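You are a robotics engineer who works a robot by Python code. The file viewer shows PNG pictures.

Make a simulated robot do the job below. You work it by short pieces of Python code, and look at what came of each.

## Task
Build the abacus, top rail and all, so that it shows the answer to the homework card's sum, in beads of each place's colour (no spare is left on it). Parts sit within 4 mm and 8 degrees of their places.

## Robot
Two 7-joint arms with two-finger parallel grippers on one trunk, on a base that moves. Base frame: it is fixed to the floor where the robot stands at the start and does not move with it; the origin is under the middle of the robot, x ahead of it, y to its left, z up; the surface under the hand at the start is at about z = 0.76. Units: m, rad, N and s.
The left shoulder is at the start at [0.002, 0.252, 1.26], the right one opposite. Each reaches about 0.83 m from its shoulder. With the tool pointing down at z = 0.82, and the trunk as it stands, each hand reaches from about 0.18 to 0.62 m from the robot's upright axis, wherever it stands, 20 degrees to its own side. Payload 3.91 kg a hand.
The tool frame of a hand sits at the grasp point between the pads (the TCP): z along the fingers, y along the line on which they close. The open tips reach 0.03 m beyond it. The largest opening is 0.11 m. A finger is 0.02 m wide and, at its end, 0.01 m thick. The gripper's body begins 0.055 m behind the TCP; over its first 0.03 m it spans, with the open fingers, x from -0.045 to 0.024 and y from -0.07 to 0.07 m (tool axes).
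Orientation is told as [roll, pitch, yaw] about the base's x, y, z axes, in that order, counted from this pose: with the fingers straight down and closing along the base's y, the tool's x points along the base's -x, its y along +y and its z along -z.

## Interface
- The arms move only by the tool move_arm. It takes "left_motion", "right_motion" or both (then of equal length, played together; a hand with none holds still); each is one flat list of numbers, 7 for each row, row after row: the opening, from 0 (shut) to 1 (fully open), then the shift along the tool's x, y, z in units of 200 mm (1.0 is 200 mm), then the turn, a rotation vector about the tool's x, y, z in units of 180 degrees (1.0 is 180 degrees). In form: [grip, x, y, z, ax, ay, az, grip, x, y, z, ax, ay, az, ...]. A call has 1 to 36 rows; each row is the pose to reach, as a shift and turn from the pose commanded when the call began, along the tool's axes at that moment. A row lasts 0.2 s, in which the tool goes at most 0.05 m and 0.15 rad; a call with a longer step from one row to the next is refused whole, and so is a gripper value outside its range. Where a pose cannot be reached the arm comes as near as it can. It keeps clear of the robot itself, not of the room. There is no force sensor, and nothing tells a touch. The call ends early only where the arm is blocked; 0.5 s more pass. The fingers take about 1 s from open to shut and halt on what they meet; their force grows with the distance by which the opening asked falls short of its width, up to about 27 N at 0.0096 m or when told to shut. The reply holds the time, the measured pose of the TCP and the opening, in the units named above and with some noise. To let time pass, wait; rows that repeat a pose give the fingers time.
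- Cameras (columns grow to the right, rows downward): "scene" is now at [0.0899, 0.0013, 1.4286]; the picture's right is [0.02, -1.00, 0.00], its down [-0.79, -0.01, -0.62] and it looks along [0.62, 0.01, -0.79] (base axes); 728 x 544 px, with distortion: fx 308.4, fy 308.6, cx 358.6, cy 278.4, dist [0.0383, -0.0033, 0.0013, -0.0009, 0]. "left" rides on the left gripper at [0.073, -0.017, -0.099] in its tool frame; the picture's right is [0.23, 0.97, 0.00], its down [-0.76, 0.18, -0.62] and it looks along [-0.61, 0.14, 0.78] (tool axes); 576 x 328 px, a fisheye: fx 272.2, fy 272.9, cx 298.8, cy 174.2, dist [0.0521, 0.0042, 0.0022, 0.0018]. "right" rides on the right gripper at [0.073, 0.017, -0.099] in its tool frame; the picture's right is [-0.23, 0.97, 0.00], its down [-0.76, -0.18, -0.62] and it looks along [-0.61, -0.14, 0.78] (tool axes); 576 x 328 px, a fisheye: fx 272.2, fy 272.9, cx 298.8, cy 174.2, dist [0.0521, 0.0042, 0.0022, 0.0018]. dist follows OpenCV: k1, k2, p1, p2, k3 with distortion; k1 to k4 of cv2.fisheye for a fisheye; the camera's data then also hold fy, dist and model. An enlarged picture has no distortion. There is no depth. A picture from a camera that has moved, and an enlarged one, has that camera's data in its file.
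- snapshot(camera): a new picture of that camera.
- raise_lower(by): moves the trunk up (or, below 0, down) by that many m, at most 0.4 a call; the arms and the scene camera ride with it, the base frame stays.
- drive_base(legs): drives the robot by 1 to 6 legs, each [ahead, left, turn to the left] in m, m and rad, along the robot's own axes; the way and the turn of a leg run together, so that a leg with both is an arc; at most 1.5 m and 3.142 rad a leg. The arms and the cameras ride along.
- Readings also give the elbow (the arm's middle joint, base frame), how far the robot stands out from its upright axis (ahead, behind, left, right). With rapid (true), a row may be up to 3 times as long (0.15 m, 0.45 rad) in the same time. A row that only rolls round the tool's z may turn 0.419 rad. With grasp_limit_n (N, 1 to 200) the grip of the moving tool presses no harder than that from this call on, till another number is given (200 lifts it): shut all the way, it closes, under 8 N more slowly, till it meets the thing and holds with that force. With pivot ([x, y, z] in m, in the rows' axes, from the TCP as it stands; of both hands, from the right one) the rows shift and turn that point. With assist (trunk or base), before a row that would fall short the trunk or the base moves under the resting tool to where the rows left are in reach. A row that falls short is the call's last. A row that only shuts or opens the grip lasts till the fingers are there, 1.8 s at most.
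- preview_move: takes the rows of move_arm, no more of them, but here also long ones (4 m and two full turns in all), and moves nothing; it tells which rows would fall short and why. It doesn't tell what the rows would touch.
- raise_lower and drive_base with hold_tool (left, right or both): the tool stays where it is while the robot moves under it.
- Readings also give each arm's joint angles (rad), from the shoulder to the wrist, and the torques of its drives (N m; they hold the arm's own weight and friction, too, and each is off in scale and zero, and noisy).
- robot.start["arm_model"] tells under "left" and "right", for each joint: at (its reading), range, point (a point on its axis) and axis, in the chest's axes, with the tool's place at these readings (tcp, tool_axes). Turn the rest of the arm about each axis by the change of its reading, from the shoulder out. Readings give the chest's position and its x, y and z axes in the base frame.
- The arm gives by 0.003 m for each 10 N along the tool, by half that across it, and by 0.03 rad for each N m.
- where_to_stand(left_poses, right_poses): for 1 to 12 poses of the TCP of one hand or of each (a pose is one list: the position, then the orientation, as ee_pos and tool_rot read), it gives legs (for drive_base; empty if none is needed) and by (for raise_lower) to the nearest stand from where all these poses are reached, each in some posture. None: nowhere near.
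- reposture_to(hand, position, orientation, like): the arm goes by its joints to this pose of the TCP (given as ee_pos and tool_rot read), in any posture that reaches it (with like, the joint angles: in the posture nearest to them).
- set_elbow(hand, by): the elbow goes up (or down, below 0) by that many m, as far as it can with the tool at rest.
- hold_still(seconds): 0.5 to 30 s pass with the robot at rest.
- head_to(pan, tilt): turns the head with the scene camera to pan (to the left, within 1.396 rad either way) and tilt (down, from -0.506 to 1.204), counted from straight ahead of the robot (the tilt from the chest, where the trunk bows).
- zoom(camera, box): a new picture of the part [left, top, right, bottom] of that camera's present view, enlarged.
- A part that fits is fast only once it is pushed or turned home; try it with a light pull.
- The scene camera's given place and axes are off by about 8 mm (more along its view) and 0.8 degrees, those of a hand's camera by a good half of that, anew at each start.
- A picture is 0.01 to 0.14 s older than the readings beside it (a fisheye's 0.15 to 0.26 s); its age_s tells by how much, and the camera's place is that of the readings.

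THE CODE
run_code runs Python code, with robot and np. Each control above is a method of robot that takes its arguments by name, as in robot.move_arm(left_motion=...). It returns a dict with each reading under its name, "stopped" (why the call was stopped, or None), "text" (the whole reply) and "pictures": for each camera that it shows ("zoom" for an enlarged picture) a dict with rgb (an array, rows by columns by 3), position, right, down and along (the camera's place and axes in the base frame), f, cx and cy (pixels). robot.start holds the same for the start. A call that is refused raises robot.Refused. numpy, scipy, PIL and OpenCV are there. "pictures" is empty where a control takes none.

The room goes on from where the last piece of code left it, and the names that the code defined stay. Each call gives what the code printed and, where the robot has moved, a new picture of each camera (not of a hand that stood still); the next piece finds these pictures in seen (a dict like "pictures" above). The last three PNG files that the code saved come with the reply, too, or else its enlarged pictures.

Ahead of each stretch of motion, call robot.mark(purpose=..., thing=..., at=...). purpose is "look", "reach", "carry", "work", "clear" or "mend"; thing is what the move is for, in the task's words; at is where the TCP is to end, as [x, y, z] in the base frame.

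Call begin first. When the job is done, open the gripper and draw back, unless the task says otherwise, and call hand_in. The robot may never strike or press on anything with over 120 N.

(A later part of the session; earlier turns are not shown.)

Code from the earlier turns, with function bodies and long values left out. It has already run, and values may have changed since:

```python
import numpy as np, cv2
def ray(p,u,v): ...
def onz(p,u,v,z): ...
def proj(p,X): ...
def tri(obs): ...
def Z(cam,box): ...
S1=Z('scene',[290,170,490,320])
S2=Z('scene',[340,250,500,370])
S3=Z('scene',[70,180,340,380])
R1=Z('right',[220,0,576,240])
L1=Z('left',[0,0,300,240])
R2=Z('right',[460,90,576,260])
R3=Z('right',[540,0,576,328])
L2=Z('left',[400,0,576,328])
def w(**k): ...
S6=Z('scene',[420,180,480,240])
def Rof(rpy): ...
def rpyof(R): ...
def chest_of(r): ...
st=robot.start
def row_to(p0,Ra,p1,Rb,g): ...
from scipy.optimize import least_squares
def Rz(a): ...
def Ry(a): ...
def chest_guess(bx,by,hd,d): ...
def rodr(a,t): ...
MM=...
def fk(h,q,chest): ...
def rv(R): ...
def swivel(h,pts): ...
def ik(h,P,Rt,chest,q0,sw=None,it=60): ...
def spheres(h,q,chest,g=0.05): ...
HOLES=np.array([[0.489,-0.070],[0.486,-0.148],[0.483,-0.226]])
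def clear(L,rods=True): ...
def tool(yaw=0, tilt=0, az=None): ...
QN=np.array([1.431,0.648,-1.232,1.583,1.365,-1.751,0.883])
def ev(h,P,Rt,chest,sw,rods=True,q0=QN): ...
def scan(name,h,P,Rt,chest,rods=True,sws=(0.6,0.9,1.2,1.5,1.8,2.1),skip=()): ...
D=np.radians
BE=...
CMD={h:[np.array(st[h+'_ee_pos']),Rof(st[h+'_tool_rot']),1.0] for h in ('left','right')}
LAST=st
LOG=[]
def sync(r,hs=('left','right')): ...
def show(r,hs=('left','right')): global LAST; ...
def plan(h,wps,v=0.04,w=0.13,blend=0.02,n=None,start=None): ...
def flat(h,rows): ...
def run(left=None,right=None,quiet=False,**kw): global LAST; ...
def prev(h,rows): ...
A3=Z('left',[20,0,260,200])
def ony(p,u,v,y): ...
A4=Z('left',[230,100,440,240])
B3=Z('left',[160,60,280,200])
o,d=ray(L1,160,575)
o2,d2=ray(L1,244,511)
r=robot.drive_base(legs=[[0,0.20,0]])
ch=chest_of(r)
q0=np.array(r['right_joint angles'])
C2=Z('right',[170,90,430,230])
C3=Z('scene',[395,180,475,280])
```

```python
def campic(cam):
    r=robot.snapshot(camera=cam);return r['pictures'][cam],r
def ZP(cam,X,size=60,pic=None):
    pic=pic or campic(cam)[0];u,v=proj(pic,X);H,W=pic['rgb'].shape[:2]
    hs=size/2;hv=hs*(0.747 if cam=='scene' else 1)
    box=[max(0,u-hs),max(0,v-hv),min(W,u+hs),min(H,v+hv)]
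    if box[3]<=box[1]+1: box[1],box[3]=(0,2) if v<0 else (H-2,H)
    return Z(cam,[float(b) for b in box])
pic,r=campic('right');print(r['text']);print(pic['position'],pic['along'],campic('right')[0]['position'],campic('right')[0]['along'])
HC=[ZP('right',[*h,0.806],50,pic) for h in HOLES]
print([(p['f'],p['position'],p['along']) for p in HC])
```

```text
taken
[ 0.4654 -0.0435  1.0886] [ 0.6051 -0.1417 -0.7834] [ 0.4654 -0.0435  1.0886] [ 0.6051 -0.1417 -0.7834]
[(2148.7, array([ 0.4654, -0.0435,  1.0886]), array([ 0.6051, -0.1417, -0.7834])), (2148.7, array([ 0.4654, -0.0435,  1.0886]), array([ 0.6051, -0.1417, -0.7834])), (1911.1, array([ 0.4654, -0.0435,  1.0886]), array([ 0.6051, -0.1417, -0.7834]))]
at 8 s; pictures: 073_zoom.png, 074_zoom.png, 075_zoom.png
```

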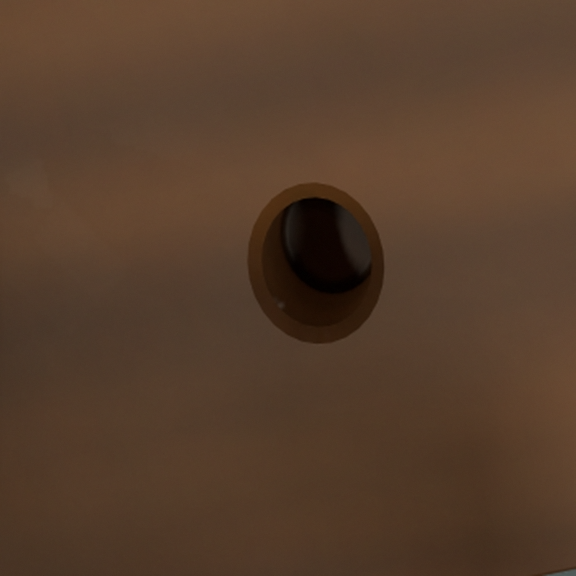

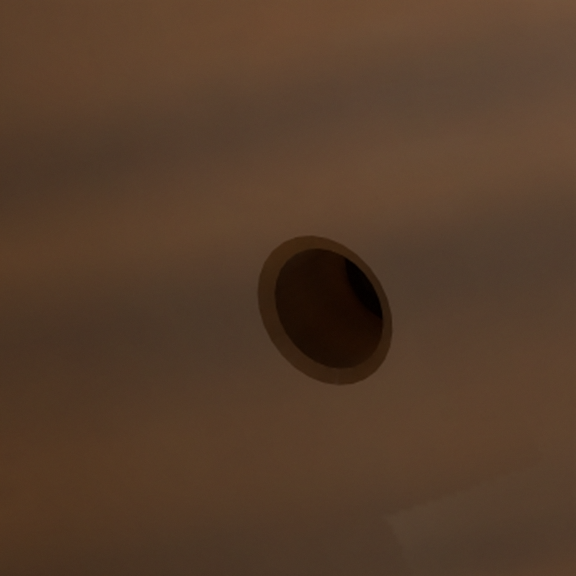

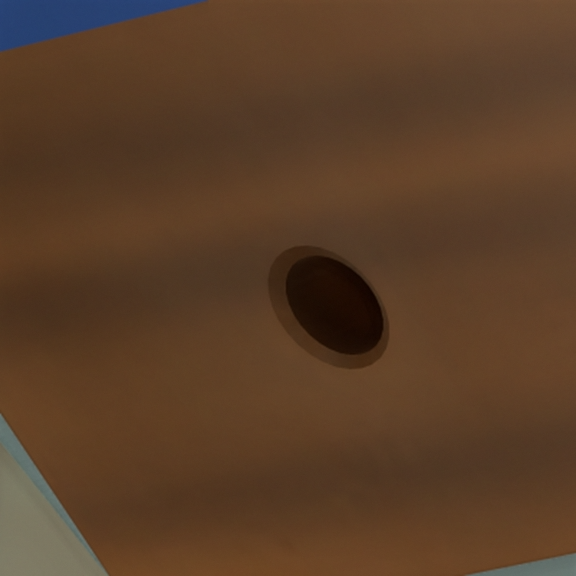

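```python
OBS=[]  # (name, cam, pic, u, v, sigma_px)
def ob(name,cam,p,u,v,s=1.5): OBS.append((name,cam,{k:x for k,x in p.items() if k!='rgb'},u,v,s))
for n,p,uv in zip(('h0','h1','h2'),HC,((316,263),(325,310),(328.5,307))): ob(n,'right',p,*uv)
print(LAST['text'])
Pt=np.array([0.51,-0.09,1.06]);Rt=tool(D(5),D(15))
q1,e=ik('right',Pt,Rt,ch,QN,0.85)
robot.mark(purpose='reach',thing='first rod',at=[0.723,0.03,0.875])
r=robot.reposture_to(hand='right',position=Pt.tolist(),orientation=rpyof(Rt).tolist(),like=q1.tolist())
CMD['right']=[Pt,Rt,1.0];show(r)
```

```text
t: 7.8
left_ee_pos: [0.2176, 0.5605, 1.1721]
left_tool_rot: [0.001, 0.001, -1.259]
left_grip_width: 0.0655
left_joint angles: [1.845, 1.588, -1.29, 2.499, 1.927, -1.827, -0.3]
left_joint torques: [4.48, -0.06, 4.95, -1.63, -0.03, -0.27, -0.06]
left_elbow: [0.0229, 0.7864, 1.2732]
right_ee_pos: [0.5385, -0.0602, 0.9891]
right_tool_rot: [0.001, 0.001, 0.001]
right_grip_width: 0.1099
right_joint angles: [0.984, -0.298, 0.466, 1.319, -0.602, -2.009, -0.387]
right_joint torques: [20.77, -1.23, -2.93, 5.1, 0.08, 0.0, 0.13]
right_elbow: [0.2656, 0.0338, 1.0715]
trunk travel left (down, up): [-0.515, 0.0]
robot x, y, heading: [-0.0008, 0.2004, 0.001]
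stands out: [0.588, 0.28, 0.652, 0.331]
chest position: [-0.0182, 0.1987, 1.2627]
chest axes: [[0.993, -0.0004, -0.1183], [0.0005, 1.0, 0.0008], [0.1183, -0.0008, 0.993]]
head pan, tilt: [0.016, 0.904]
t 11.2 stopped None base [-0.0007, 0.2008, 0.001] chest [-0.0166, 0.2015, 1.2635]
left [0.2165 0.5624 1.1711] rpy [  0.1  -0.1 -72.1] err mm [-1.1  1.9 -1. ] deg [-0.11 -0.04  0.  ] w 0.0655
   q [1.845, 1.588, -1.29, 2.499, 1.927, -1.827, -0.3] elbow [0.0229, 0.7864, 1.2732] sw 1.38 tq [4.41, 0.53, 4.91, -1.39, -0.02, -0.16, -0.09]
right [ 0.5094 -0.0894  1.061 ] rpy [  0.  -15.2   5. ] err mm [-0.6  0.6  1. ] deg [ 0.02 -0.18  0.04] w 0.1099
   q [0.986, 0.651, -0.574, 1.733, 0.89, -1.873, 0.504] elbow [0.2296, -0.2405, 1.104] sw 0.84 tq [18.3, 3.43, 7.63, 2.94, -0.19, 0.17, 0.12]
at 11 s; pictures: scene, right
```

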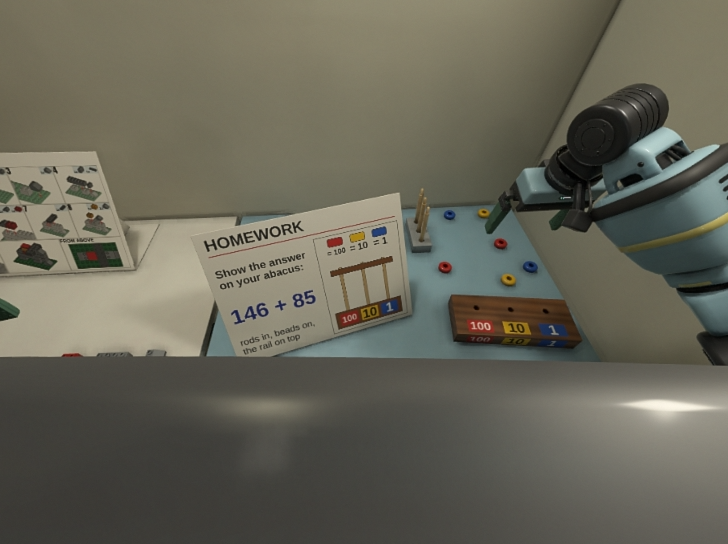

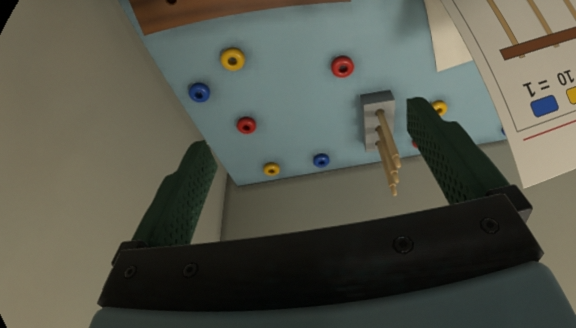

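```python
D1=Z('right',[170,35,370,190]);D2=Z('right',[335,80,455,200]);D3=Z('scene',[430,190,590,360])
print(D1['position'],D1['along'])
```

```text
[ 0.4124 -0.0819  1.1371] [ 0.8002 -0.0722 -0.5954]
at 11 s; pictures: 078_zoom.png, 079_zoom.png, 080_zoom.png
```

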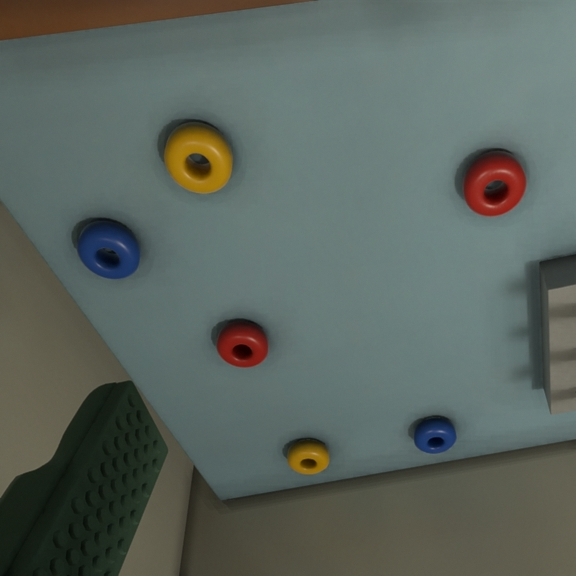

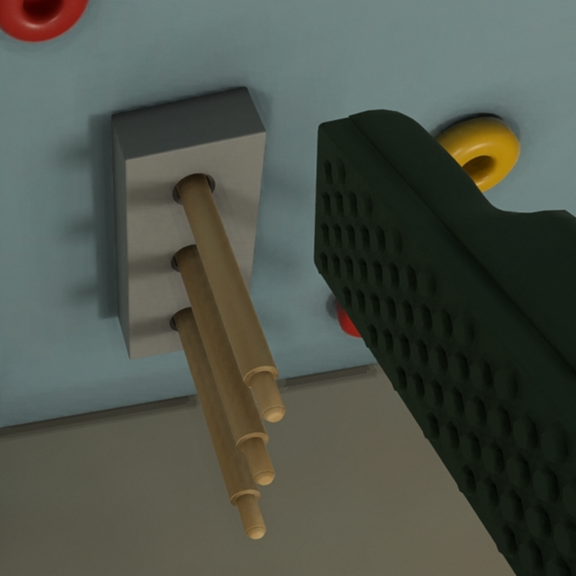

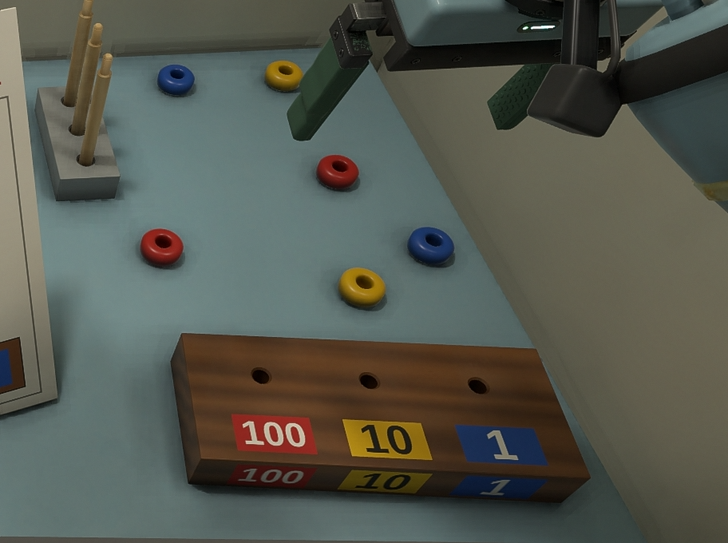

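```python
def cmask(rgb,col):
    f=cv2.GaussianBlur(rgb.astype(np.float32),(0,0),0.8);R,G,B=f[...,0],f[...,1],f[...,2];s=R+G+B+1e-3
    if col=='r': return (R/s>0.45)&(G<0.5*R)
    if col=='y': return (B/s<0.2)&(G>0.58*R)&(R/s>0.42)&(s>60)
    return (B/s>0.44)&(R/s<0.22)
def bead(p,X,col,rad=0.016):
    u,v=proj(p,X);H,W=p['rgb'].shape[:2]
    if not(0<=u<W and 0<=v<H): return None
    m=cmask(p['rgb'],col).astype(np.uint8);m=cv2.morphologyEx(m,cv2.MORPH_OPEN,np.ones((3,3),np.uint8))
    n,lab,stt,cen=cv2.connectedComponentsWithStats(m)
    # predicted silhouette
    th=np.linspace(0,2*np.pi,24);pts=[proj(p,X+np.array([(0.0095+.0065*np.cos(a))*np.cos(t),(0.0095+.0065*np.cos(a))*np.sin(t),.008*np.sin(a)])) for t in th for a in np.linspace(-1.57,1.57,5)]
    hp=cv2.convexHull(np.array(pts,np.float32));A0=cv2.contourArea(hp);M=cv2.moments(hp);off=np.array([M['m10'],M['m01']])/M['m00']-[u,v]
    c=[(np.hypot(*(cen[i]-[u,v])),i) for i in range(1,n) if stt[i,4]>0.3*A0]
    if not c: return None
    d,i=min(c)
    if d>1.3*np.sqrt(A0): return None
    x,y,w,h=stt[i,:4]
    if x==0 or y==0 or x+w>=W or y+h>=H: return None
    hull=cv2.convexHull(np.argwhere(lab==i)[:,::-1].astype(np.float32));M=cv2.moments(hull)
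    return M['m10']/M['m00']-off[0],M['m01']/M['m00']-off[1],M['m00']/A0
PT={k:np.array([*v,0.770]) for k,v in BE.items()}
for nm,cam,p in (('S1','scene',S1),('D3','scene',D3),('C3','scene',C3),('R1','right',R1),('R2','right',R2),('R3','right',R3),('C2','right',C2),('D1','right',D1),('L1','left',L1),('A4','left',A4)):
    s=nm
    for k,X in PT.items():
        b=bead(p,X,k[0])
        if b: s+=f' {k}({b[0]:.0f},{b[1]:.0f},{b[2]:.2f})'
    print(s)
```

```text
S1 red1(303,349,1.15) red2(518,264,1.14) red3(112,177,1.14) yel1(521,395,1.23) blue1(607,348,1.18) blue2(355,161,1.17) yel2(478,156,1.19)
D3 red1(161,246,1.14) red2(337,171,1.13) yel1(361,287,1.22) blue1(430,245,1.18) blue2(175,79,1.16) yel2(283,75,1.17)
C3 red1(416,472,1.17) blue2(440,189,1.20)
R1 red1(313,303,1.15) red2(164,391,1.09) red3(395,407,0.47) yel1(170,299,1.26) blue1(115,346,1.15) yel3(447,352,1.17)
R2 red1(102,92,1.22) red3(285,325,0.59) yel3(402,200,1.24)
R3 red1(183,222,1.15) red2(29,313,1.09) red3(267,330,0.49) yel1(35,218,1.27) yel3(321,272,1.17)
C2 red1(377,220,1.23) red2(169,366,1.16) yel1(118,212,1.27)
D1 red1(494,186,1.22) red2(242,345,1.17) yel1(199,159,1.28) blue1(109,251,1.21) blue2(434,435,1.18) yel2(308,457,1.21)
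L1 red1(337,427,0.99) red2(246,452,0.98) yel1(221,379,1.13) blue1(185,398,1.18)
A4 red1(212,236,1.15) red2(198,385,1.10) red3(497,198,1.17) yel1(95,329,1.19) blue1(103,387,1.19) yel2(305,418,1.14) yel3(451,138,0.32)
at 11 s; pictures: none, as the robot has not moved
```

```python
def bead(p,X,col,Rb=0.0173,hb=0.0085):
    u,v=proj(p,X);H,W=p['rgb'].shape[:2]
    if not(0<=u<W and 0<=v<H): return None
    m=cmask(p['rgb'],col).astype(np.uint8);m=cv2.morphologyEx(m,cv2.MORPH_OPEN,np.ones((3,3),np.uint8))
    n,lab,stt,cen=cv2.connectedComponentsWithStats(m)
    th=np.linspace(0,2*np.pi,24);pts=[proj(p,X+np.array([(Rb-.0065+.0065*np.cos(a))*np.cos(t),(Rb-.0065+.0065*np.cos(a))*np.sin(t),hb*np.sin(a)])) for t in th for a in np.linspace(-1.57,1.57,7)]
    hp=cv2.convexHull(np.array(pts,np.float32));A0=cv2.contourArea(hp);M=cv2.moments(hp);off=np.array([M['m10'],M['m01']])/M['m00']-[u,v]
    c=[(np.hypot(*(cen[i]-[u,v])),i) for i in range(1,n) if stt[i,4]>0.3*A0]
    if not c: return None
    d,i=min(c)
    if d>1.3*np.sqrt(A0): return None
    x,y,w,h=stt[i,:4]
    if x==0 or y==0 or x+w>=W or y+h>=H: return None
    hull=cv2.convexHull(np.argwhere(lab==i)[:,::-1].astype(np.float32));M=cv2.moments(hull)
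    return M['m10']/M['m00']-off[0],M['m01']/M['m00']-off[1],M['m00']/A0
def addbeads(cam,p,skip=(),s=1.0):
    o=[]
    for k in BE:
        if k in skip: continue
        b=bead(p,PT[k],k[0])
        if b and 0.82<b[2]<1.2: ob(k,cam,p,b[0],b[1],s);o.append((k,round(b[2],2)))
    return o
for cam,p in (('scene',S1),('scene',D3),('scene',C3),('right',R1),('right',R2),('right',C2),('right',D1),('left',L1),('left',A4)): addbeads(cam,p)
for n,uv in zip(('h0','h1','h2'),((326,141),(218,166),(119,188.5))): ob(n,'right',R1,*uv,1)
for n,uv in zip(('h0','h1','h2'),((264.5,314.5),(188,292),(103,266))): ob(n,'left',L1,*uv,1)
for n,uv in zip(('h0','h1'),((240.5,257),(391.5,264))): ob(n,'scene',S2,*uv,1)
for n,uv in zip(('h0','h1','h2'),((260.5,375),(369,380),(478,385))): ob(n,'scene',D3,*uv,1)
ob('h0','left',A4,38,215,1)
for cam,p,uvs in (('scene',S1,((225.5,137),(222.7,103),(220.3,70))),('scene',C3,((324.5,154),(308.3,102.5),(292.3,54))),('right',R2,((411,381),(372,439),(338.5,487))),('right',D2,((274,412),(264,476),(256,531)))):
    for n,uv in zip(('t0','t1','t2'),uvs): ob(n,cam,p,*uv,1.5)
PT.update(h0=np.r_[HOLES[0],.806],h1=np.r_[HOLES[1],.806],h2=np.r_[HOLES[2],.806],t0=np.array([.723,.03,.915]),t1=np.array([.762,.033,.915]),t2=np.array([.8,.036,.915]))
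CAL={c:np.zeros(6) for c in ('scene','left','right')}
def axes(p): return np.array([p['right'],p['down'],p['along']]).T
def corr(p,c6,n6=np.zeros(6)):
    A=axes(p);e=c6+n6;A2=A@cv2.Rodrigues(e[3:].copy())[0];q=dict(p)
    q['position']=p['position']+A@e[:3];q['right'],q['down'],q['along']=A2.T;return q
def key(cam,p): return (cam,)+tuple(np.round(p['position'],4))
POSE={}
def BA(verbose=True):
    names=sorted({o[0] for o in OBS});keys=sorted({key(o[1],o[2]) for o in OBS});cams=list(CAL)
    x0=np.r_[np.concatenate([CAL[c] for c in cams]),np.concatenate([PT[n] for n in names]),np.concatenate([POSE.get(k,np.zeros(6)) for k in keys])]
    a=18;b=a+3*len(names)
    def res(x):
        r=[];cc={}
        for n,cam,p,u,v,s in OBS:
            k=key(cam,p);i=cams.index(cam);j=keys.index(k)
            if k not in cc:
                e=x[6*i:6*i+6]+x[b+6*j:b+6*j+6];A=axes(p);cc[k]=(p['position']+A@e[:3],A@cv2.Rodrigues(e[3:].copy())[0])
            o,A2=cc[k];X=x[a+3*names.index(n):][:3];c=A2.T@(X-o)
            r+=[(p['f']*c[0]/c[2]+p['cx']-u)/s,(p['f']*c[1]/c[2]+p['cy']-v)/s]
        for i,c in enumerate(cams):
            f=1 if c=='scene' else 0.6
            r+=list(x[6*i:6*i+3]/(0.006*f))+list(x[6*i+3:6*i+6]/(0.009*f))
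        for j in range(len(keys)): r+=list(x[b+6*j:b+6*j+3]/0.0008)+list(x[b+6*j+3:b+6*j+6]/0.002)
        zs=[x[a+3*names.index(n)+2] for n in names if n in BE];r+=list((np.array(zs)-np.mean(zs))/0.0002)
        zs=[x[a+3*names.index(n)+2] for n in ('h0','h1','h2')];r+=list((np.array(zs)-np.mean(zs))/0.0001)
        return np.array(r)
    sol=least_squares(res,x0,x_scale=1e-3,loss='soft_l1',f_scale=2.0);x=sol.x
    sd=np.sqrt(np.diag(np.linalg.pinv(sol.jac.T@sol.jac)))
    for i,c in enumerate(cams): CAL[c]=x[6*i:6*i+6]
    for i,n in enumerate(names): PT[n]=x[a+3*i:a+3*i+3]
    for j,k in enumerate(keys): POSE[k]=x[b+6*j:b+6*j+6]
    rr=sol.fun[:2*len(OBS)].reshape(-1,2)
    if verbose:
        print('rms',np.sqrt((rr**2).mean()),'worst',[(OBS[i][0],OBS[i][1],rr[i].round(1)) for i in np.argsort(-np.abs(rr).max(1))[:4]])
        for i,c in enumerate(cams): print(c,(CAL[c]*1000).round(1),'sd',(sd[6*i:6*i+6]*1000).round(1))
        for i,n in enumerate(names): print(n,PT[n],(sd[a+3*i:a+3*i+3]*1000).round(1))
        print('pose noise rms',(np.sqrt((np.array([POSE[k] for k in keys])**2).mean(0))*1000).round(2))
def CP(cam,p): return corr(p,CAL[cam],POSE.get(key(cam,p),np.zeros(6)))
BA()
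```

```text
rms 0.1997578298976462 worst [('h2', 'scene', array([-0.7,  0. ])), ('h1', 'left', array([-0.4, -0.6])), ('red1', 'left', array([0.4, 0.4])), ('h0', 'left', array([0.2, 0.4]))]
scene [-2.1  5.4 -3.8  1.3 -3.6  4.3] sd [2.8 3.2 3.  3.6 3.2 3.3]
left [ 1.7  2.3 -0.4 -1.7  0.2  0.4] sd [2.  2.4 2.2 3.2 3.3 3.3]
right [ 1.4 -0.4  0.7 -1.7 -3.4 -3.2] sd [2.1 2.1 2.2 3.5 3.  3. ]
blue1 [ 0.6478 -0.2576  0.7718] [2.5 2.7 3.1]
blue2 [ 0.8647 -0.0736  0.7718] [3.3 2.4 3.1]
h0 [ 0.4913 -0.0679  0.8026] [1.8 1.9 2.8]
h1 [ 0.4879 -0.1472  0.8026] [1.9 2.1 2.8]
h2 [ 0.4844 -0.2263  0.8026] [2.  2.4 2.8]
red1 [ 0.6439 -0.0245  0.7718] [2.3 1.9 3.1]
red2 [ 0.7369 -0.201   0.7718] [2.8 2.6 3.1]
red3 [0.8411 0.1413 0.7718] [3.2 2.  3.1]
t0 [0.7272 0.0351 0.909 ] [2.6 2.  2.8]
t1 [0.7662 0.0381 0.9094] [2.8 2.  2.9]
t2 [0.8056 0.0415 0.9094] [3.  2.1 2.9]
yel1 [ 0.6011 -0.1851  0.7718] [2.2 2.4 3.1]
yel2 [ 0.8726 -0.1834  0.7718] [3.4 2.7 3.1]
yel3 [0.7519 0.1591 0.7718] [2.9 2.3 3.1]
pose noise rms [0.13 0.19 0.13 0.39 0.42 0.23]
at 11 s; pictures: none, as the robot has not moved
```

```python
robot.mark(purpose='reach',thing='first rod',at=[0.726,0.034,0.875])
r=robot.raise_lower(by=-0.10);sync(r);show(r);print(r['chest axes'],r['stands out'],r['trunk travel left (down, up)'])
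print(clear(spheres('right',r['right_joint angles'],chest_of(r)),False))
E1=Z('left',[0,0,576,2]);E2=Z('left',[60,0,340,200])
```

```text
t 13.0 stopped None base [-0.0008, 0.2008, 0.001] chest [0.0416, 0.2011, 1.1625]
left [0.2329 0.5617 1.0055] rpy [-16.2   4.9 -72.8] err mm [0. 0. 0.] deg [0. 0. 0.] w 0.0655
   q [1.595, 1.609, -1.019, 2.512, 1.934, -1.812, -0.311] elbow [0.0771, 0.7879, 1.1601] sw 1.53 tq [4.1, 6.51, 4.93, -0.43, 0.3, -0.39, -0.03]
right [ 0.5101 -0.0903  0.9616] rpy [  0.  -15.2   5. ] err mm [0. 0. 0.] deg [0. 0. 0.] w 0.1099
   q [1.162, 0.667, -0.426, 1.976, 0.89, -2.009, 0.571] elbow [0.2575, -0.2456, 0.969] sw 0.77 tq [15.27, 4.53, 6.72, 2.84, -0.23, 0.3, 0.14]
[[0.9051, -0.0004, -0.4252], [0.0004, 1.0, 0.0], [0.4252, -0.0002, 0.9051]] [0.539, 0.285, 0.654, 0.527] [-0.415, 0.1]
{'rwall': (0.056, 'upper'), 'bwall': (0.401, 'body'), 'card': (0.159, 'body'), 'table': (0.146, 'upper')}
at 13 s; pictures: scene, right, left, 082_zoom.png, 083_zoom.png
```

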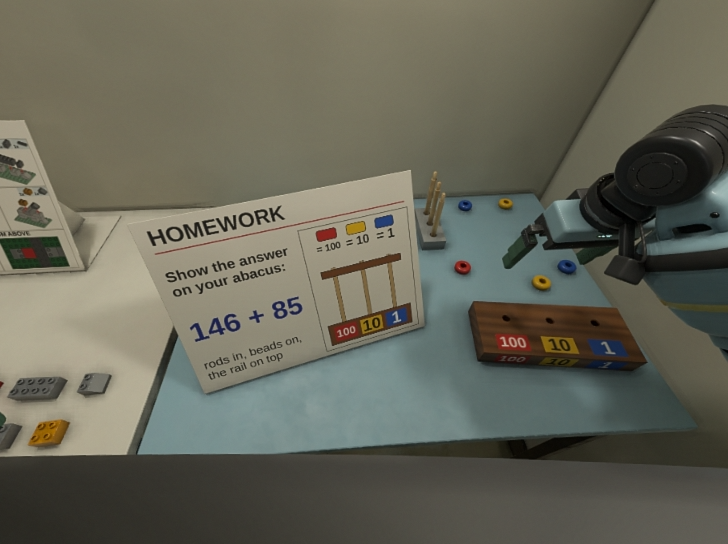

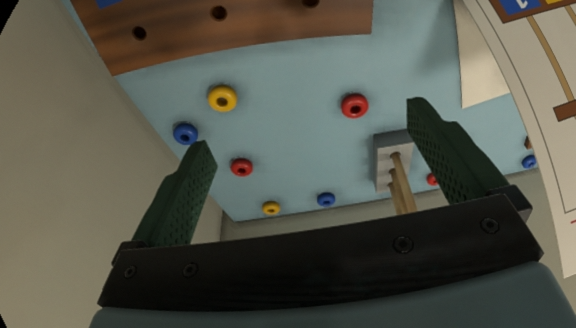

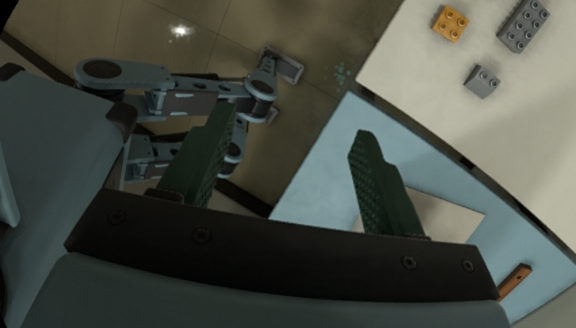

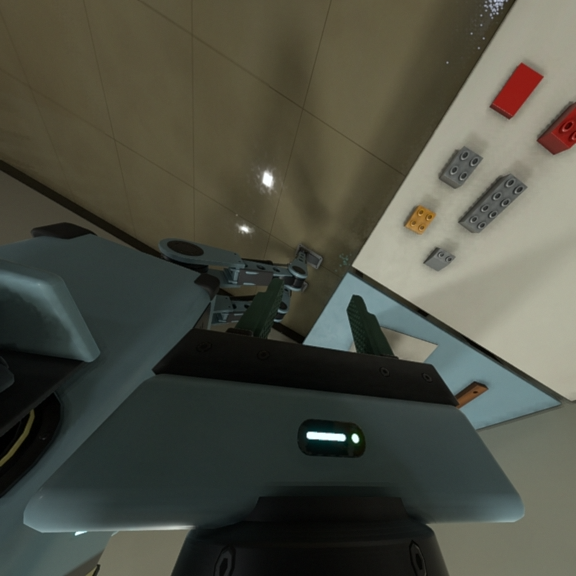

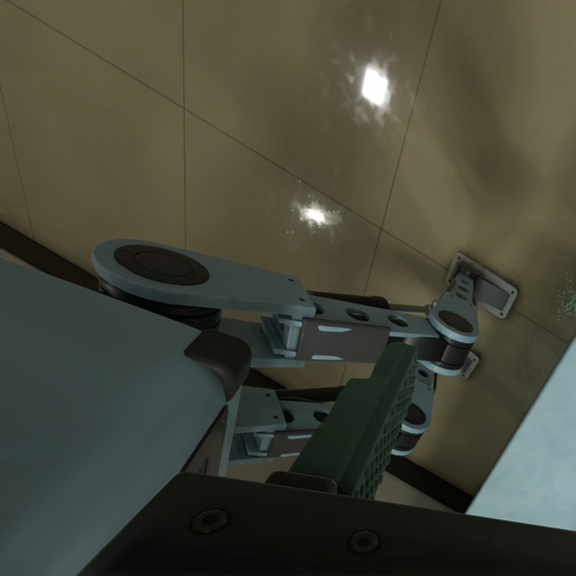

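```python
print('knee',ony(E2,478,335,0.36),'torso corner',ony(E2,250,355,0.35),'thigh',ony(E2,303,322,0.34))
E3=Z('scene',[370,150,470,250]);E4=Z('scene',[100,190,220,300])
E5=Z('right',[180,60,420,230])
print(addbeads('right',E5),addbeads('scene',E3))
```

```text
knee [0.1191 0.36   0.4414] torso corner [-0.0073  0.35    0.8089] thigh [-0.0367  0.34    0.694 ]
[('red1', 0.99), ('red2', 0.95), ('yel1', 1.05), ('blue2', 0.93), ('yel2', 0.97)] [('blue2', 1.01)]
at 13 s; pictures: 085_zoom.png, 086_zoom.png, 087_zoom.png
```

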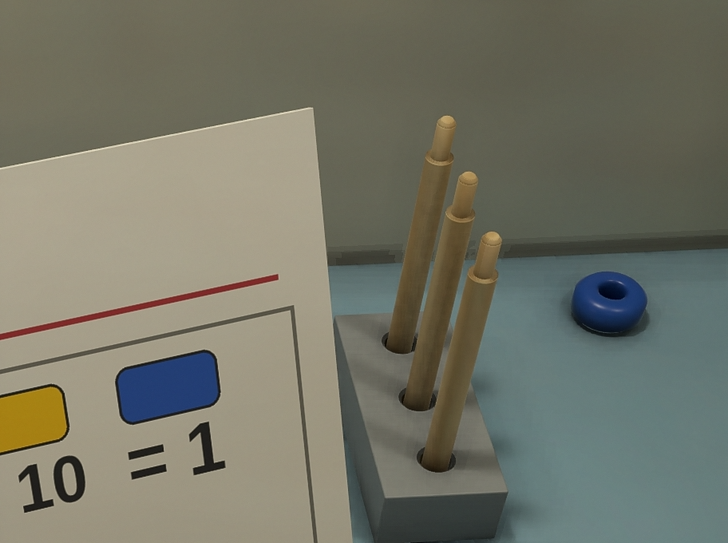

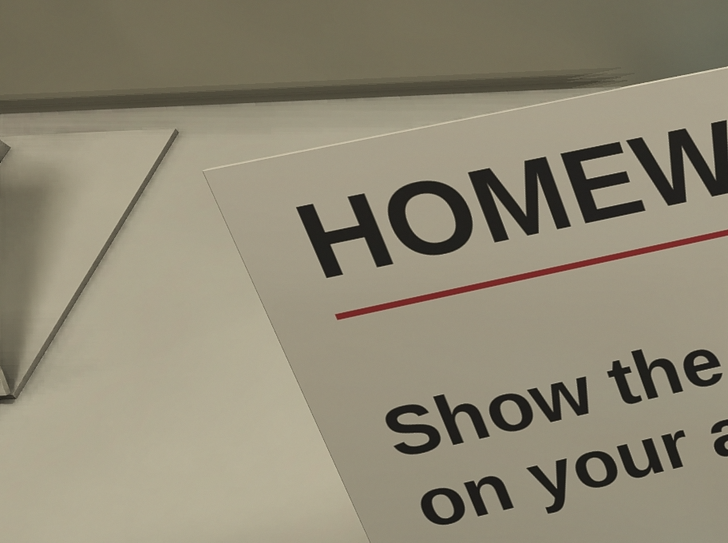

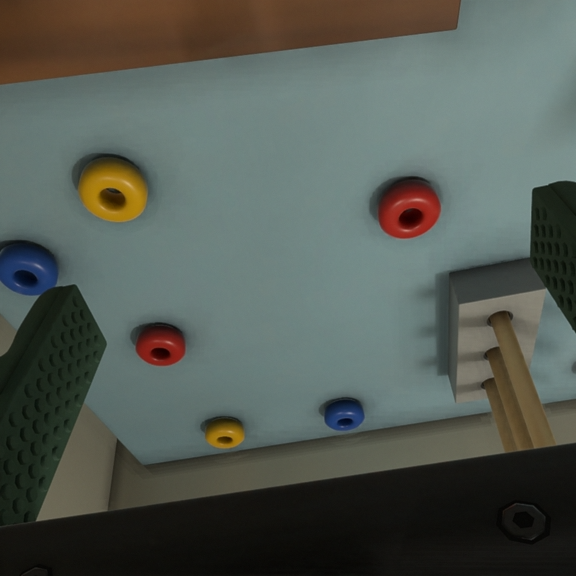

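```python
for n,uv in zip(('t0','t1','t2'),((491,241),(468,180.5),(446.5,124))): ob(n,'scene',E3,*uv,1.5)
for p,uv in ((S3,(626,33)),(C3,(168,68)),(E3,(313,108))): ob('cTR','scene',p,*uv,1.5)
ob('cTL','scene',S3,29,151);ob('cTL','scene',E4,203.5,171);ob('cTL','left',L2,424,362)
PT['cTR']=np.array([.63,.115,1.03]);PT['cTL']=np.array([.494,.507,1.03])
BA()
cardU=PT['cTL']-PT['cTR'];cardBR=np.array([0.49,0.079,0.765]);cardV=PT['cTR']-cardBR
HOLES=np.array([PT[h][:2] for h in ('h0','h1','h2')])
def clear(L,rods=True):
    out={}
    def up(k,d,n):
        if k not in out or d<out[k][0]: out[k]=(round(float(d),3),n)
    for c,r,n in L:
        up('rwall',(c[1]-(-0.368+0.08*(c[0]-0.32)))-r,n)
        up('bwall',(0.958-0.08*(c[1]+0.3))-c[0]-r,n)
        v=c-cardBR;a=np.clip(v@cardU/(cardU@cardU),0,1);b=np.clip(v@cardV/(cardV@cardV),0,1)
        up('card',np.linalg.norm(v-a*cardU-b*cardV)-r,n)
        up('table',c[2]-r-0.762,n)
        if rods:
            for hx,hy in HOLES: up('rods',np.linalg.norm(c-[hx,hy,min(c[2],0.93)])-r-0.006,n)
    return out
c0,C0=chest_of(LAST)
def chest_at(bx,by,hd=0): return Rz(hd)@(c0-[0,0.2008,0])+[bx,by,0],Rz(hd)@C0
QN=np.array([1.7,0.9,-1.0,1.6,1.3,-1.7,0.7])
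for stand in ((0.15,0.31),(0.18,0.295)):
    ch=chest_at(*stand);print(stand,fk('right',QN,ch)[2][1])
    scan('rod3 t15','right',[0.805,0.04,0.875],tool(D(5),D(15)),ch,False)
    for i in (0,2):
      for z in (0.88,0.97):
        scan(f'h{i} {z}','right',[*HOLES[i],z],tool(D(40),D(15)),ch,False)
    for n in ('red1','yel1','red2','blue1'):
        scan(n,'right',[*PT[n][:2],0.793],tool(D(-90),D(0)),ch)
    scan('yel2','right',[0.873-.012,-0.183+.005,0.79],tool(D(-22),D(38)),ch)
    scan('blue2','right',[0.865-.012,-0.074+.003,0.79],tool(D(-12),D(30)),ch)
    scan('yel3','right',[0.752,0.159-.012,0.79],tool(D(-100),D(38),D(80)),ch)
```

```text
rms 0.19448757056031793 worst [('h2', 'scene', array([-0.6, -0. ])), ('h1', 'left', array([-0.4, -0.5])), ('red1', 'left', array([0.4, 0.5])), ('h0', 'left', array([0.2, 0.4]))]
scene [-2.2  5.8 -4.2  1.6 -3.3  4.7] sd [2.6 2.7 2.9 3.1 2.9 3.1]
left [ 1.9  2.2 -0.5 -1.9  0.5  0.5] sd [1.9 2.2 2.1 3.1 3.2 3. ]
right [ 0.8 -0.2  1.  -1.9 -3.7 -3. ] sd [2.  2.1 2.  3.  2.8 2.9]
blue1 [ 0.6483 -0.2582  0.771 ] [2.3 2.4 2.7]
blue2 [ 0.8657 -0.074   0.771 ] [2.9 2.2 2.7]
cTL [0.497  0.5222 1.0271] [2.6 3.8 3.2]
cTR [0.6338 0.1273 1.0259] [3.7 1.9 3.1]
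h0 [ 0.4916 -0.0682  0.8019] [1.8 1.8 2.5]
h1 [ 0.4881 -0.1476  0.8019] [1.8 2.  2.5]
h2 [ 0.4847 -0.2268  0.8019] [1.9 2.2 2.5]
red1 [ 0.6445 -0.0247  0.771 ] [2.  1.8 2.7]
red2 [ 0.7376 -0.2017  0.771 ] [2.4 2.3 2.7]
red3 [0.8422 0.1412 0.771 ] [2.8 1.9 2.7]
t0 [0.7279 0.0349 0.9086] [2.2 1.9 2.5]
t1 [0.7671 0.038  0.9089] [2.4 1.9 2.5]
t2 [0.8065 0.0412 0.909 ] [2.6 2.  2.6]
yel1 [ 0.6016 -0.1856  0.771 ] [2.  2.1 2.7]
yel2 [ 0.8736 -0.1841  0.7709] [3.  2.5 2.7]
yel3 [0.7529 0.1592 0.771 ] [2.6 2.2 2.7]
pose noise rms [0.24 0.2  0.11 0.43 0.46 0.24]
(0.15, 0.31) [0.2096 0.0583 1.154 ]
rod3 t15  |card    5fo L0.33|card    6fo L0.44|card    7fo L0.59|card    8fo L0.76|card    8fo L0.72|card    8fo L0.37
h0 0.88   |      --         |table  11up L0.17|rwall   8up L0.17|rwall   5up L0.17|rwall   4up L0.17|      --         
h0 0.97   |      --         |rwall   9up L0.06|rwall   6up L0.12|rwall   4up L0.12|rwall   5up L0.12|      --         
h2 0.88   |      --         |rwall   4bo L0.21|rwall   4fo L0.45|rwall   3fo L0.55|rwall   3fo L0.55|rwall   3fo L0.55
h2 0.97   |      --         |rwall   4fo L0.08|rwall   3fo L0.33|rwall   3fo L0.51|rwall   3fo L0.51|rwall   4fo L0.51
red1      |rods   -5fo L0.07|rods   -3fo L0.22|rods    0fo L0.41|rods    2fo L0.62|rods    5fo L0.67|rods    6fo L0.27
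yel1      |rods   -4fo L0.09|rods   -2fo L0.24|rods   -1fo L0.42|rods    0fo L0.62|rods    2fo L0.84|rods    4bo L0.19
red2      |rods   -0fo L0.37|rods    1fo L0.45|rods    3fo L0.55|rods    6fo L0.67|rods    8fo L0.77|rwall   8fo L0.48
blue1     |rods   -2fo L0.23|rods   -2fo L0.34|rods    0fo L0.49|rods    2fo L0.65|rwall   2fo L0.82|rwall   3fo L0.39
yel2      |rods   -2fo L0.75|rods    0fo L0.75|rods    1fo L0.75|rods    3fo L0.75|rods    5fo L0.75|bwall   6bo L0.50
blue2     |rods   -3fo L0.80|rods   -1fo L0.91|rods    2fo L0.92|rods    5fo L0.92|bwall   6bo L0.79|bwall   6bo L0.44
yel3      |rods   -2fo L0.60|rods   -3fo L0.77|rods   -1fo L0.92|rods    3fo L0.95|card    6fo L0.65|card    6fo L0.25
(0.18, 0.295) [0.2396 0.0433 1.154 ]
rod3 t15  |card    6fo L0.26|card    7fo L0.39|card    8fo L0.55|card    8fo L0.73|card    9ca L0.70|card    9ca L0.35
h0 0.88   |      --         |table  10up L0.06|rwall   7up L0.06|rwall   4up L0.06|rwall   2up L0.06|rwall   3up L0.06
h0 0.97   |      --         |rwall   8up L0.01|rwall   4up L0.01|rwall   3up L0.01|rwall   3up L0.01|      --         
h2 0.88   |      --         |rwall   4bo L0.19|rwall   4fo L0.44|rwall   3fo L0.44|rwall   3fo L0.44|rwall   3fo L0.44
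h2 0.97   |      --         |rwall   4fo L0.06|rwall   3fo L0.33|rwall   3fo L0.17|rwall   3fo L0.39|rwall   4fo L0.39
red1      |rods   -5fo L0.03|rods   -3fo L0.19|rods   -1fo L0.39|rods    3fo L0.61|rods    5fo L0.56|rods    7fo L0.23
yel1      |rods   -5fo L0.05|rods   -3fo L0.21|rods   -2fo L0.40|rods    0fo L0.61|rods    2fo L0.78|rods    4bo L0.09
red2      |rods   -3fo L0.27|rods   -0fo L0.37|rods    2fo L0.50|rods    5fo L0.65|rwall   6fo L0.81|rwall   7fo L0.42
blue1     |rods   -4fo L0.17|rods   -2fo L0.29|rods   -0fo L0.45|rwall   2fo L0.64|rwall   2fo L0.83|rwall   2fo L0.30
yel2      |rods   -2fo L0.90|rods   -2fo L1.02|rods   -0fo L1.02|rods    3fo L1.02|rods    6fo L0.85|bwall   6bo L0.45
blue2     |rods   -4fo L0.77|rods   -2up L0.84|rods    0up L0.95|rods    4up L1.08|bwall   6bo L0.78|bwall   6bo L0.40
yel3      |rods   -4fo L0.60|rods   -4fo L0.78|rods   -1up L0.79|rods    3up L0.82|card    8fo L0.72|card    7fo L0.34
at 13 s; pictures: none, as the robot has not moved
```

```python
robot.mark(purpose='reach',thing='first rod',at=[0.726,0.034,0.875])
r=robot.drive_base(legs=[[0.151,0.109,0]]);sync(r);show(r)
print(clear(spheres('right',r['right_joint angles'],chest_of(r)),False))
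F1=Z('right',[200,20,400,220])
print(addbeads('right',F1))
```

```text
t 18.7 stopped stopped in leg 1: the robot was blocked (the scanner: something stands in the base's way); the commanded pose is now the measured one base [0.1065, 0.2784, -0.001] chest [0.1467, 0.2765, 1.1619]
left [0.3402 0.6381 1.0057] rpy [-16.4   4.9 -72.8] err mm [0. 0. 0.] deg [0. 0. 0.] w 0.0655
   q [1.593, 1.607, -1.019, 2.508, 1.934, -1.813, -0.311] elbow [0.1844, 0.8639, 1.1601] sw 1.53 tq [4.54, 6.75, 5.27, -0.25, 0.32, -0.39, -0.06]
right [ 0.6155 -0.0143  0.9606] rpy [  0.  -15.1   5. ] err mm [0. 0. 0.] deg [0. 0. 0.] w 0.1099
   q [1.161, 0.667, -0.428, 1.974, 0.89, -2.007, 0.569] elbow [0.3636, -0.171, 0.969] sw 0.77 tq [15.65, 4.6, 6.87, 2.85, -0.12, 0.25, 0.18]
{'rwall': (0.131, 'upper'), 'bwall': (0.292, 'body'), 'card': (0.064, 'body'), 'table': (0.145, 'upper')}
[('red1', 1.03), ('blue2', 0.99)]
at 19 s; pictures: scene, right, left, 089_zoom.png
```

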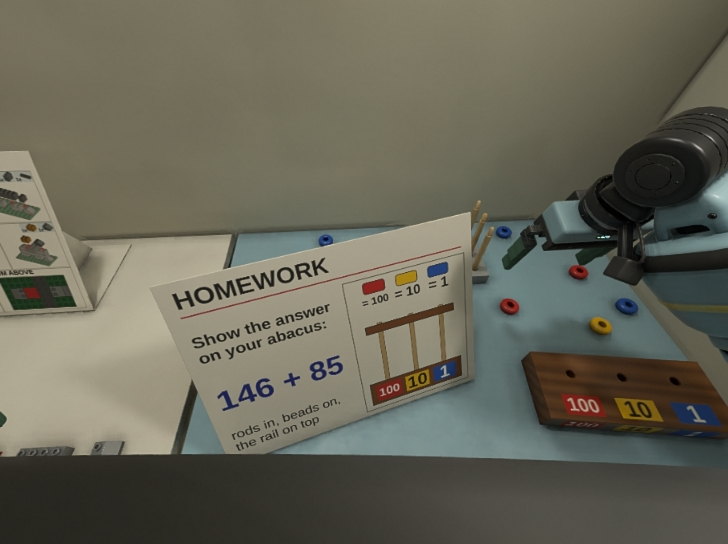

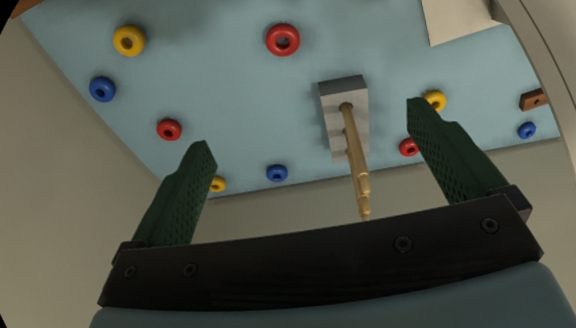

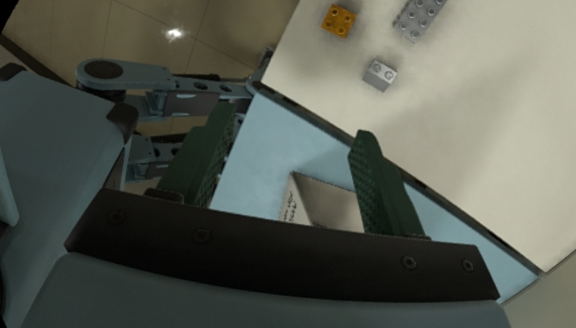

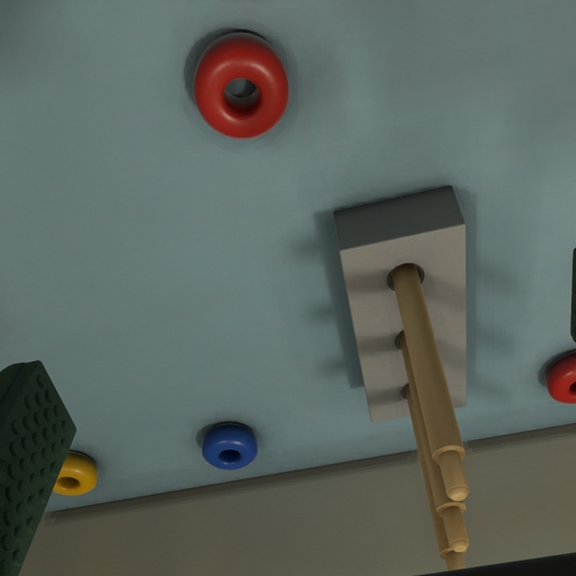

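```python
def lazy(h,q,rows,chest,W=np.ones(7),sub=4):
    m=MM[h];q=np.array(q,float);out=[];P0,Ra=fk(h,q,chest)[:2]
    for P1,Rb,g in rows:
        d=rv(Rb@Ra.T)
        for t in np.linspace(0,1,sub+1)[1:]:
            P=P0+(P1-P0)*t;Rt=cv2.Rodrigues(d*t)[0]@Ra
            for k in range(6):
                p,R,pts,axs=fk(h,q,chest);e=np.r_[P-p,0.3*rv(Rt@R.T)]
                if np.linalg.norm(e)<1e-4: break
                J=np.vstack([np.cross(axs,p-pts).T,0.3*axs.T]);w=1/W
                for _ in range(3):
                    dq=w*(J.T@np.linalg.solve((J*w)@J.T+1e-5*np.eye(6),e))
                    bad=((q+dq>m['hi'])&(q>m['hi']-1e-3))|((q+dq<m['lo'])&(q<m['lo']+1e-3))
                    if not bad.any(): break
                    w=w*(~bad)
                q=np.clip(q+dq*min(1,0.3/np.abs(dq).max()),m['lo'],m['hi'])
        out.append((q.copy(),np.linalg.norm(e)));P0,Ra=P1,Rb
    return out
ch0=chest_of(st);s0=(np.array(st['left_ee_pos']),Rof(st['left_tool_rot']),1)
rw=plan('left',[([0.48,0.214,1.12],tool(D(-15)),None),([0.47,0.20,1.21],tool(D(-72)),0.6)],start=s0)
o=lazy('left',st['left_joint angles'],rw,ch0);print(o[-1],LOG[0]['left_joint angles'])
rw=plan('left',[([0.215,0.36,1.17],None,None)],start=rw[-1])
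o=lazy('left',LOG[0]['left_joint angles'],rw,ch0);print(o[-1],LOG[1]['left_joint angles'])
for stand in ((0.1065,0.2784,0),(0.1065,0.2784,0.25)):
    ch=chest_at(*stand);print(stand,fk('right',QN,ch)[2][1])
    scan('rod3 t15','right',[0.805,0.04,0.875],tool(D(5),D(15)),ch,False)
    for i in (0,2):
      for z in (0.88,0.97):
        scan(f'h{i} {z}','right',[*HOLES[i],z],tool(D(20),D(15)),ch,False)
    for n in ('red1','yel1','red2','blue1'):
        scan(n,'right',[*PT[n][:2],0.793],tool(D(-90),D(0)),ch)
    scan('yel2','right',[0.873-.012,-0.183+.005,0.79],tool(D(-22),D(38)),ch)
    scan('blue2','right',[0.865-.012,-0.074+.003,0.79],tool(D(-12),D(30)),ch)
    scan('yel3','right',[0.752,0.159-.012,0.79],tool(D(-100),D(38),D(80)),ch)
```

```text
(array([ 1.693 ,  0.5979, -1.1477,  1.5912,  1.5824, -1.9953, -0.2605]), np.float64(4.643935135016745e-07)) [1.888, 0.646, -1.436, 1.587, 1.738, -1.819, -0.286]
(array([ 1.8933,  1.5837, -1.3359,  2.5071,  1.9298, -1.827 , -0.2869]), np.float64(7.138126402311452e-06)) [1.845, 1.59, -1.29, 2.501, 1.927, -1.827, -0.302]
(0.1065, 0.2784, 0) [0.1661 0.0267 1.154 ]
rod3 t15  |card    5fo L0.45|card    6fo L0.54|card    6fo L0.65|card    7fo L0.78|card    7fo L0.74|card    7fo L0.42
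h0 0.88   |      --         |rwall   9up L0.20|rwall   5up L0.20|rwall   2up L0.20|rwall   1up L0.20|      --         
h0 0.97   |      --         |rwall   7up L0.04|rwall   3up L0.15|rwall   1up L0.15|      --         |      --         
h2 0.88   |rwall   4bo L0.04|rwall   4bo L0.26|rwall   4fo L0.50|rwall   2up L0.50|rwall   1up L0.50|rwall   2up L0.50
h2 0.97   |      --         |rwall   4fo L0.11|rwall   3up L0.37|rwall   2up L0.46|rwall   2up L0.46|rwall   4up L0.46
red1      |rods   -5fo L0.12|rods   -3fo L0.26|rods    0fo L0.43|rods    2fo L0.63|rods    4fo L0.70|rods    6fo L0.33
yel1      |rods   -4fo L0.13|rods   -2fo L0.26|rods   -1fo L0.44|rods    0fo L0.63|rods    2fo L0.83|rods    4bo L0.28
red2      |rods    4fo L0.38|rods    4fo L0.38|rods    5fo L0.38|rods    6fo L0.38|rods    7fo L0.38|rods    7fo L0.38
blue1     |rods   -2fo L0.28|rods   -1fo L0.38|rods    0fo L0.51|rods    2fo L0.65|rwall   2fo L0.81|rwall   2fo L0.43
yel2      |rods    4fo L0.16|rods    4fo L0.16|rods    4fo L0.16|rods    4fo L0.16|rods    4fo L0.16|rods    4fo L0.16
blue2     |rods    1fo L0.53|rods    2fo L0.53|rods    3fo L0.53|rods    4fo L0.53|rods    6fo L0.53|bwall   6bo L0.47
yel3      |rods   -1fo L0.63|rods   -1fo L0.72|rods    0fo L0.78|rods    3fo L0.81|rods    5fo L0.55|card    5fo L0.17
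(0.1065, 0.2784, 0.25) [0.2265 0.0493 1.154 ]
rod3 t15  |card    5fo L0.29|card    6fo L0.41|card    7fo L0.57|card    8fo L0.74|card    9fo L0.72|card    9fo L0.29
h0 0.88   |      --         |table  10up L0.06|rwall   7up L0.06|rwall   4up L0.06|rwall   3up L0.06|rwall   4up L0.06
h0 0.97   |      --         |rwall   8up L0.00|rwall   5up L0.00|rwall   3up L0.00|rwall   4up L0.00|rwall   6up L0.00
h2 0.88   |rwall   4bo L0.01|rwall   4bo L0.23|rwall   4bo L0.42|rwall   4bo L0.34|rwall   4fo L0.42|rwall   4fo L0.42
h2 0.97   |      --         |rwall   4bo L0.09|rwall   4bo L0.36|rwall   4fo L0.12|rwall   4fo L0.35|rwall   4bo L0.30
red1      |rods   -6fo L0.05|rods   -3fo L0.20|rods   -0fo L0.40|rods    3fo L0.61|rods    5fo L0.61|rods    7fo L0.17
yel1      |rods   -5fo L0.07|rods   -2fo L0.22|rods   -2fo L0.41|rods    0fo L0.62|rods    2fo L0.84|      --         
red2      |rods   -2fo L0.31|rods    0fo L0.40|rods    3fo L0.52|rods    6fo L0.66|rwall   7fo L0.80|rwall   7fo L0.48
blue1     |rods   -3fo L0.19|rods   -2fo L0.31|rods   -0fo L0.47|rods    2fo L0.64|rwall   2fo L0.82|rwall   2fo L0.27
yel2      |rods   -2fo L0.91|rods   -2fo L0.92|rods    0fo L0.91|rods    3fo L0.91|rods    6fo L0.91|bwall   6bo L0.54
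blue2     |rods   -4fo L0.80|rods   -1fo L0.88|rods    1up L0.98|rods    4up L1.06|bwall   6bo L0.89|bwall   6bo L0.45
yel3      |rods   -3fo L0.60|rods   -4fo L0.78|rods   -0fo L0.84|rods    3fo L0.88|card    7fo L0.71|card    7fo L0.30
at 19 s; pictures: none, as the robot has not moved
```

```python
def spheres(h,q,chest,g=0.05):
    P,R,pts,axs=fk(h,q,chest);S,E,W=pts[1],pts[3],pts[5];L=[]
    for t in np.linspace(0,1,6): L.append((S+(E-S)*t,0.062 if t<1 else 0.07,'upper'))
    for t,r in ((.2,.058),(.35,.055),(.5,.062),(.62,.07),(.72,.072),(.85,.055),(1,.05)): L.append((E+(W-E)*t,r,'fore'))
    L.append((P+R@[0,0,-.135],.045,'wrist'))
    for y in (-.04,0,.04):
        for z in (-.08,-.10): L.append((P+R@[-.01,y,z],.036,'body'))
    L.append((P+R@[.08,.017*(1 if h=='right' else -1),-.105],.028,'cam'))
    return L
def sim(h,q,rows,chest,rods=True,name='',skip=()):
    o=lazy(h,q,rows,chest);worst={};m=MM[h]
    for qq,e in o:
        L=spheres(h,qq,chest)
        for sub,rd in (([s for s in L if s[2] not in skip],rods),([s for s in L if s[2] in skip],False)):
            for k,v in clear(sub,rd).items():
                if k not in worst or v[0]<worst[k][0]: worst[k]=v
    qe=o[-1][0];lm=min(np.min(np.minimum(qq-m['lo'],m['hi']-qq)) for qq,e in o)
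    print(f'{name:9s} n{len(rows)} err{max(e for _,e in o)*1000:.0f} lim{lm:.2f} sw{swivel(h,fk(h,qe,chest)[2]):.2f}',qe.round(2),' '.join(f'{k}:{v[0]*100:.0f}{v[1][:2]}' for k,v in worst.items()))
    return qe
q=np.array(LAST['right_joint angles']);Pc,Rc,_=CMD['right']
for t in np.linspace(0,1,11)[1:]:
    ch=chest_at(0.1065+(0.082-0.1065)*t,0.2784+(0.295-0.2784)*t,0.3*t);q=lazy('right',q,[(Pc,Rc,1)],ch)[-1][0]
print(q,swivel('right',fk('right',q,ch)[2]),clear(spheres('right',q,ch),False));qA=q.copy();chA=ch
s=(Pc,Rc,1)
for i,hi in ((0,2),(1,1),(2,0)):
    rp=PT[f't{i}'][:2];Rg=tool(D(5),D(15));Rh=tool(D(20),D(15))
    rows=plan('right',[([rp[0]-.05,rp[1]-.01,0.93],Rg,.35),([*rp,0.872],Rg,.35)],start=s);q=sim('right',q,rows,ch,i>0,f'rod{i}');s=rows[-1]
    rows=plan('right',[([*rp,0.94],Rg,0),([0.66,-0.08,0.95],Rh,0),([*HOLES[hi],0.93],Rh,0),([*HOLES[hi],0.88],Rh,0)],start=s);q=sim('right',q,rows,ch,False,f'hole{hi}');s=rows[-1]
    rows=plan('right',[([*HOLES[hi],0.985],Rh,.35)],start=s);q=sim('right',q,rows,ch,False,f'up');s=rows[-1]
```

```text
[ 0.6188  1.0158  0.1477  2.1254  1.0571 -1.9154  0.6013] 0.9290544458142211 {'rwall': (0.113, 'upper'), 'bwall': (0.295, 'body'), 'card': (0.071, 'body'), 'table': (0.158, 'upper')}
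rod0      n6 err0 lim0.10 sw0.85 [ 0.96  0.8  -0.28  1.65  0.79 -1.7   0.46] rwall:12up bwall:18bo card:4bo table:13up
hole2     n15 err0 lim0.08 sw0.81 [-0.12  0.65  1.08  2.    1.06 -1.82 -0.46] rwall:5bo bwall:18bo card:5ca table:10up
up        n5 err0 lim0.00 sw0.80 [-0.15  0.84  1.27  2.04  1.27 -2.01 -0.3 ] rwall:5bo bwall:43bo card:28bo table:10up
rod1      n13 err0 lim0.01 sw0.99 [ 1.16  0.85 -0.53  1.47  0.89 -1.58  0.46] rwall:5bo bwall:14bo card:6bo table:15up rods:1up
hole1     n14 err0 lim0.28 sw2.46 [ 0.79  2.14 -1.19  2.21  1.57 -0.4   0.18] rwall:6up bwall:14bo card:6ca table:16bo
up        n5 err0 lim0.21 sw2.30 [ 0.99  2.36 -1.08  2.26  1.97 -0.66 -0.12] rwall:8up bwall:42bo card:21bo table:17bo
rod2      n13 err0 lim0.16 sw2.40 [-0.77  2.4   0.51  1.25  2.04 -0.71  0.48] rwall:9up bwall:10bo card:6ca table:15bo rods:8ca
hole0     n15 err0 lim0.11 sw2.33 [ 0.71  2.06 -0.99  2.38  1.18 -0.56  0.71] rwall:7up bwall:10bo card:8ca table:16bo
up        n5 err0 lim0.08 sw2.32 [ 0.84  2.33 -0.85  2.43  1.78 -0.62  0.3 ] rwall:8up bwall:41bo card:14bo table:17bo
at 19 s; pictures: none, as the robot has not moved
```

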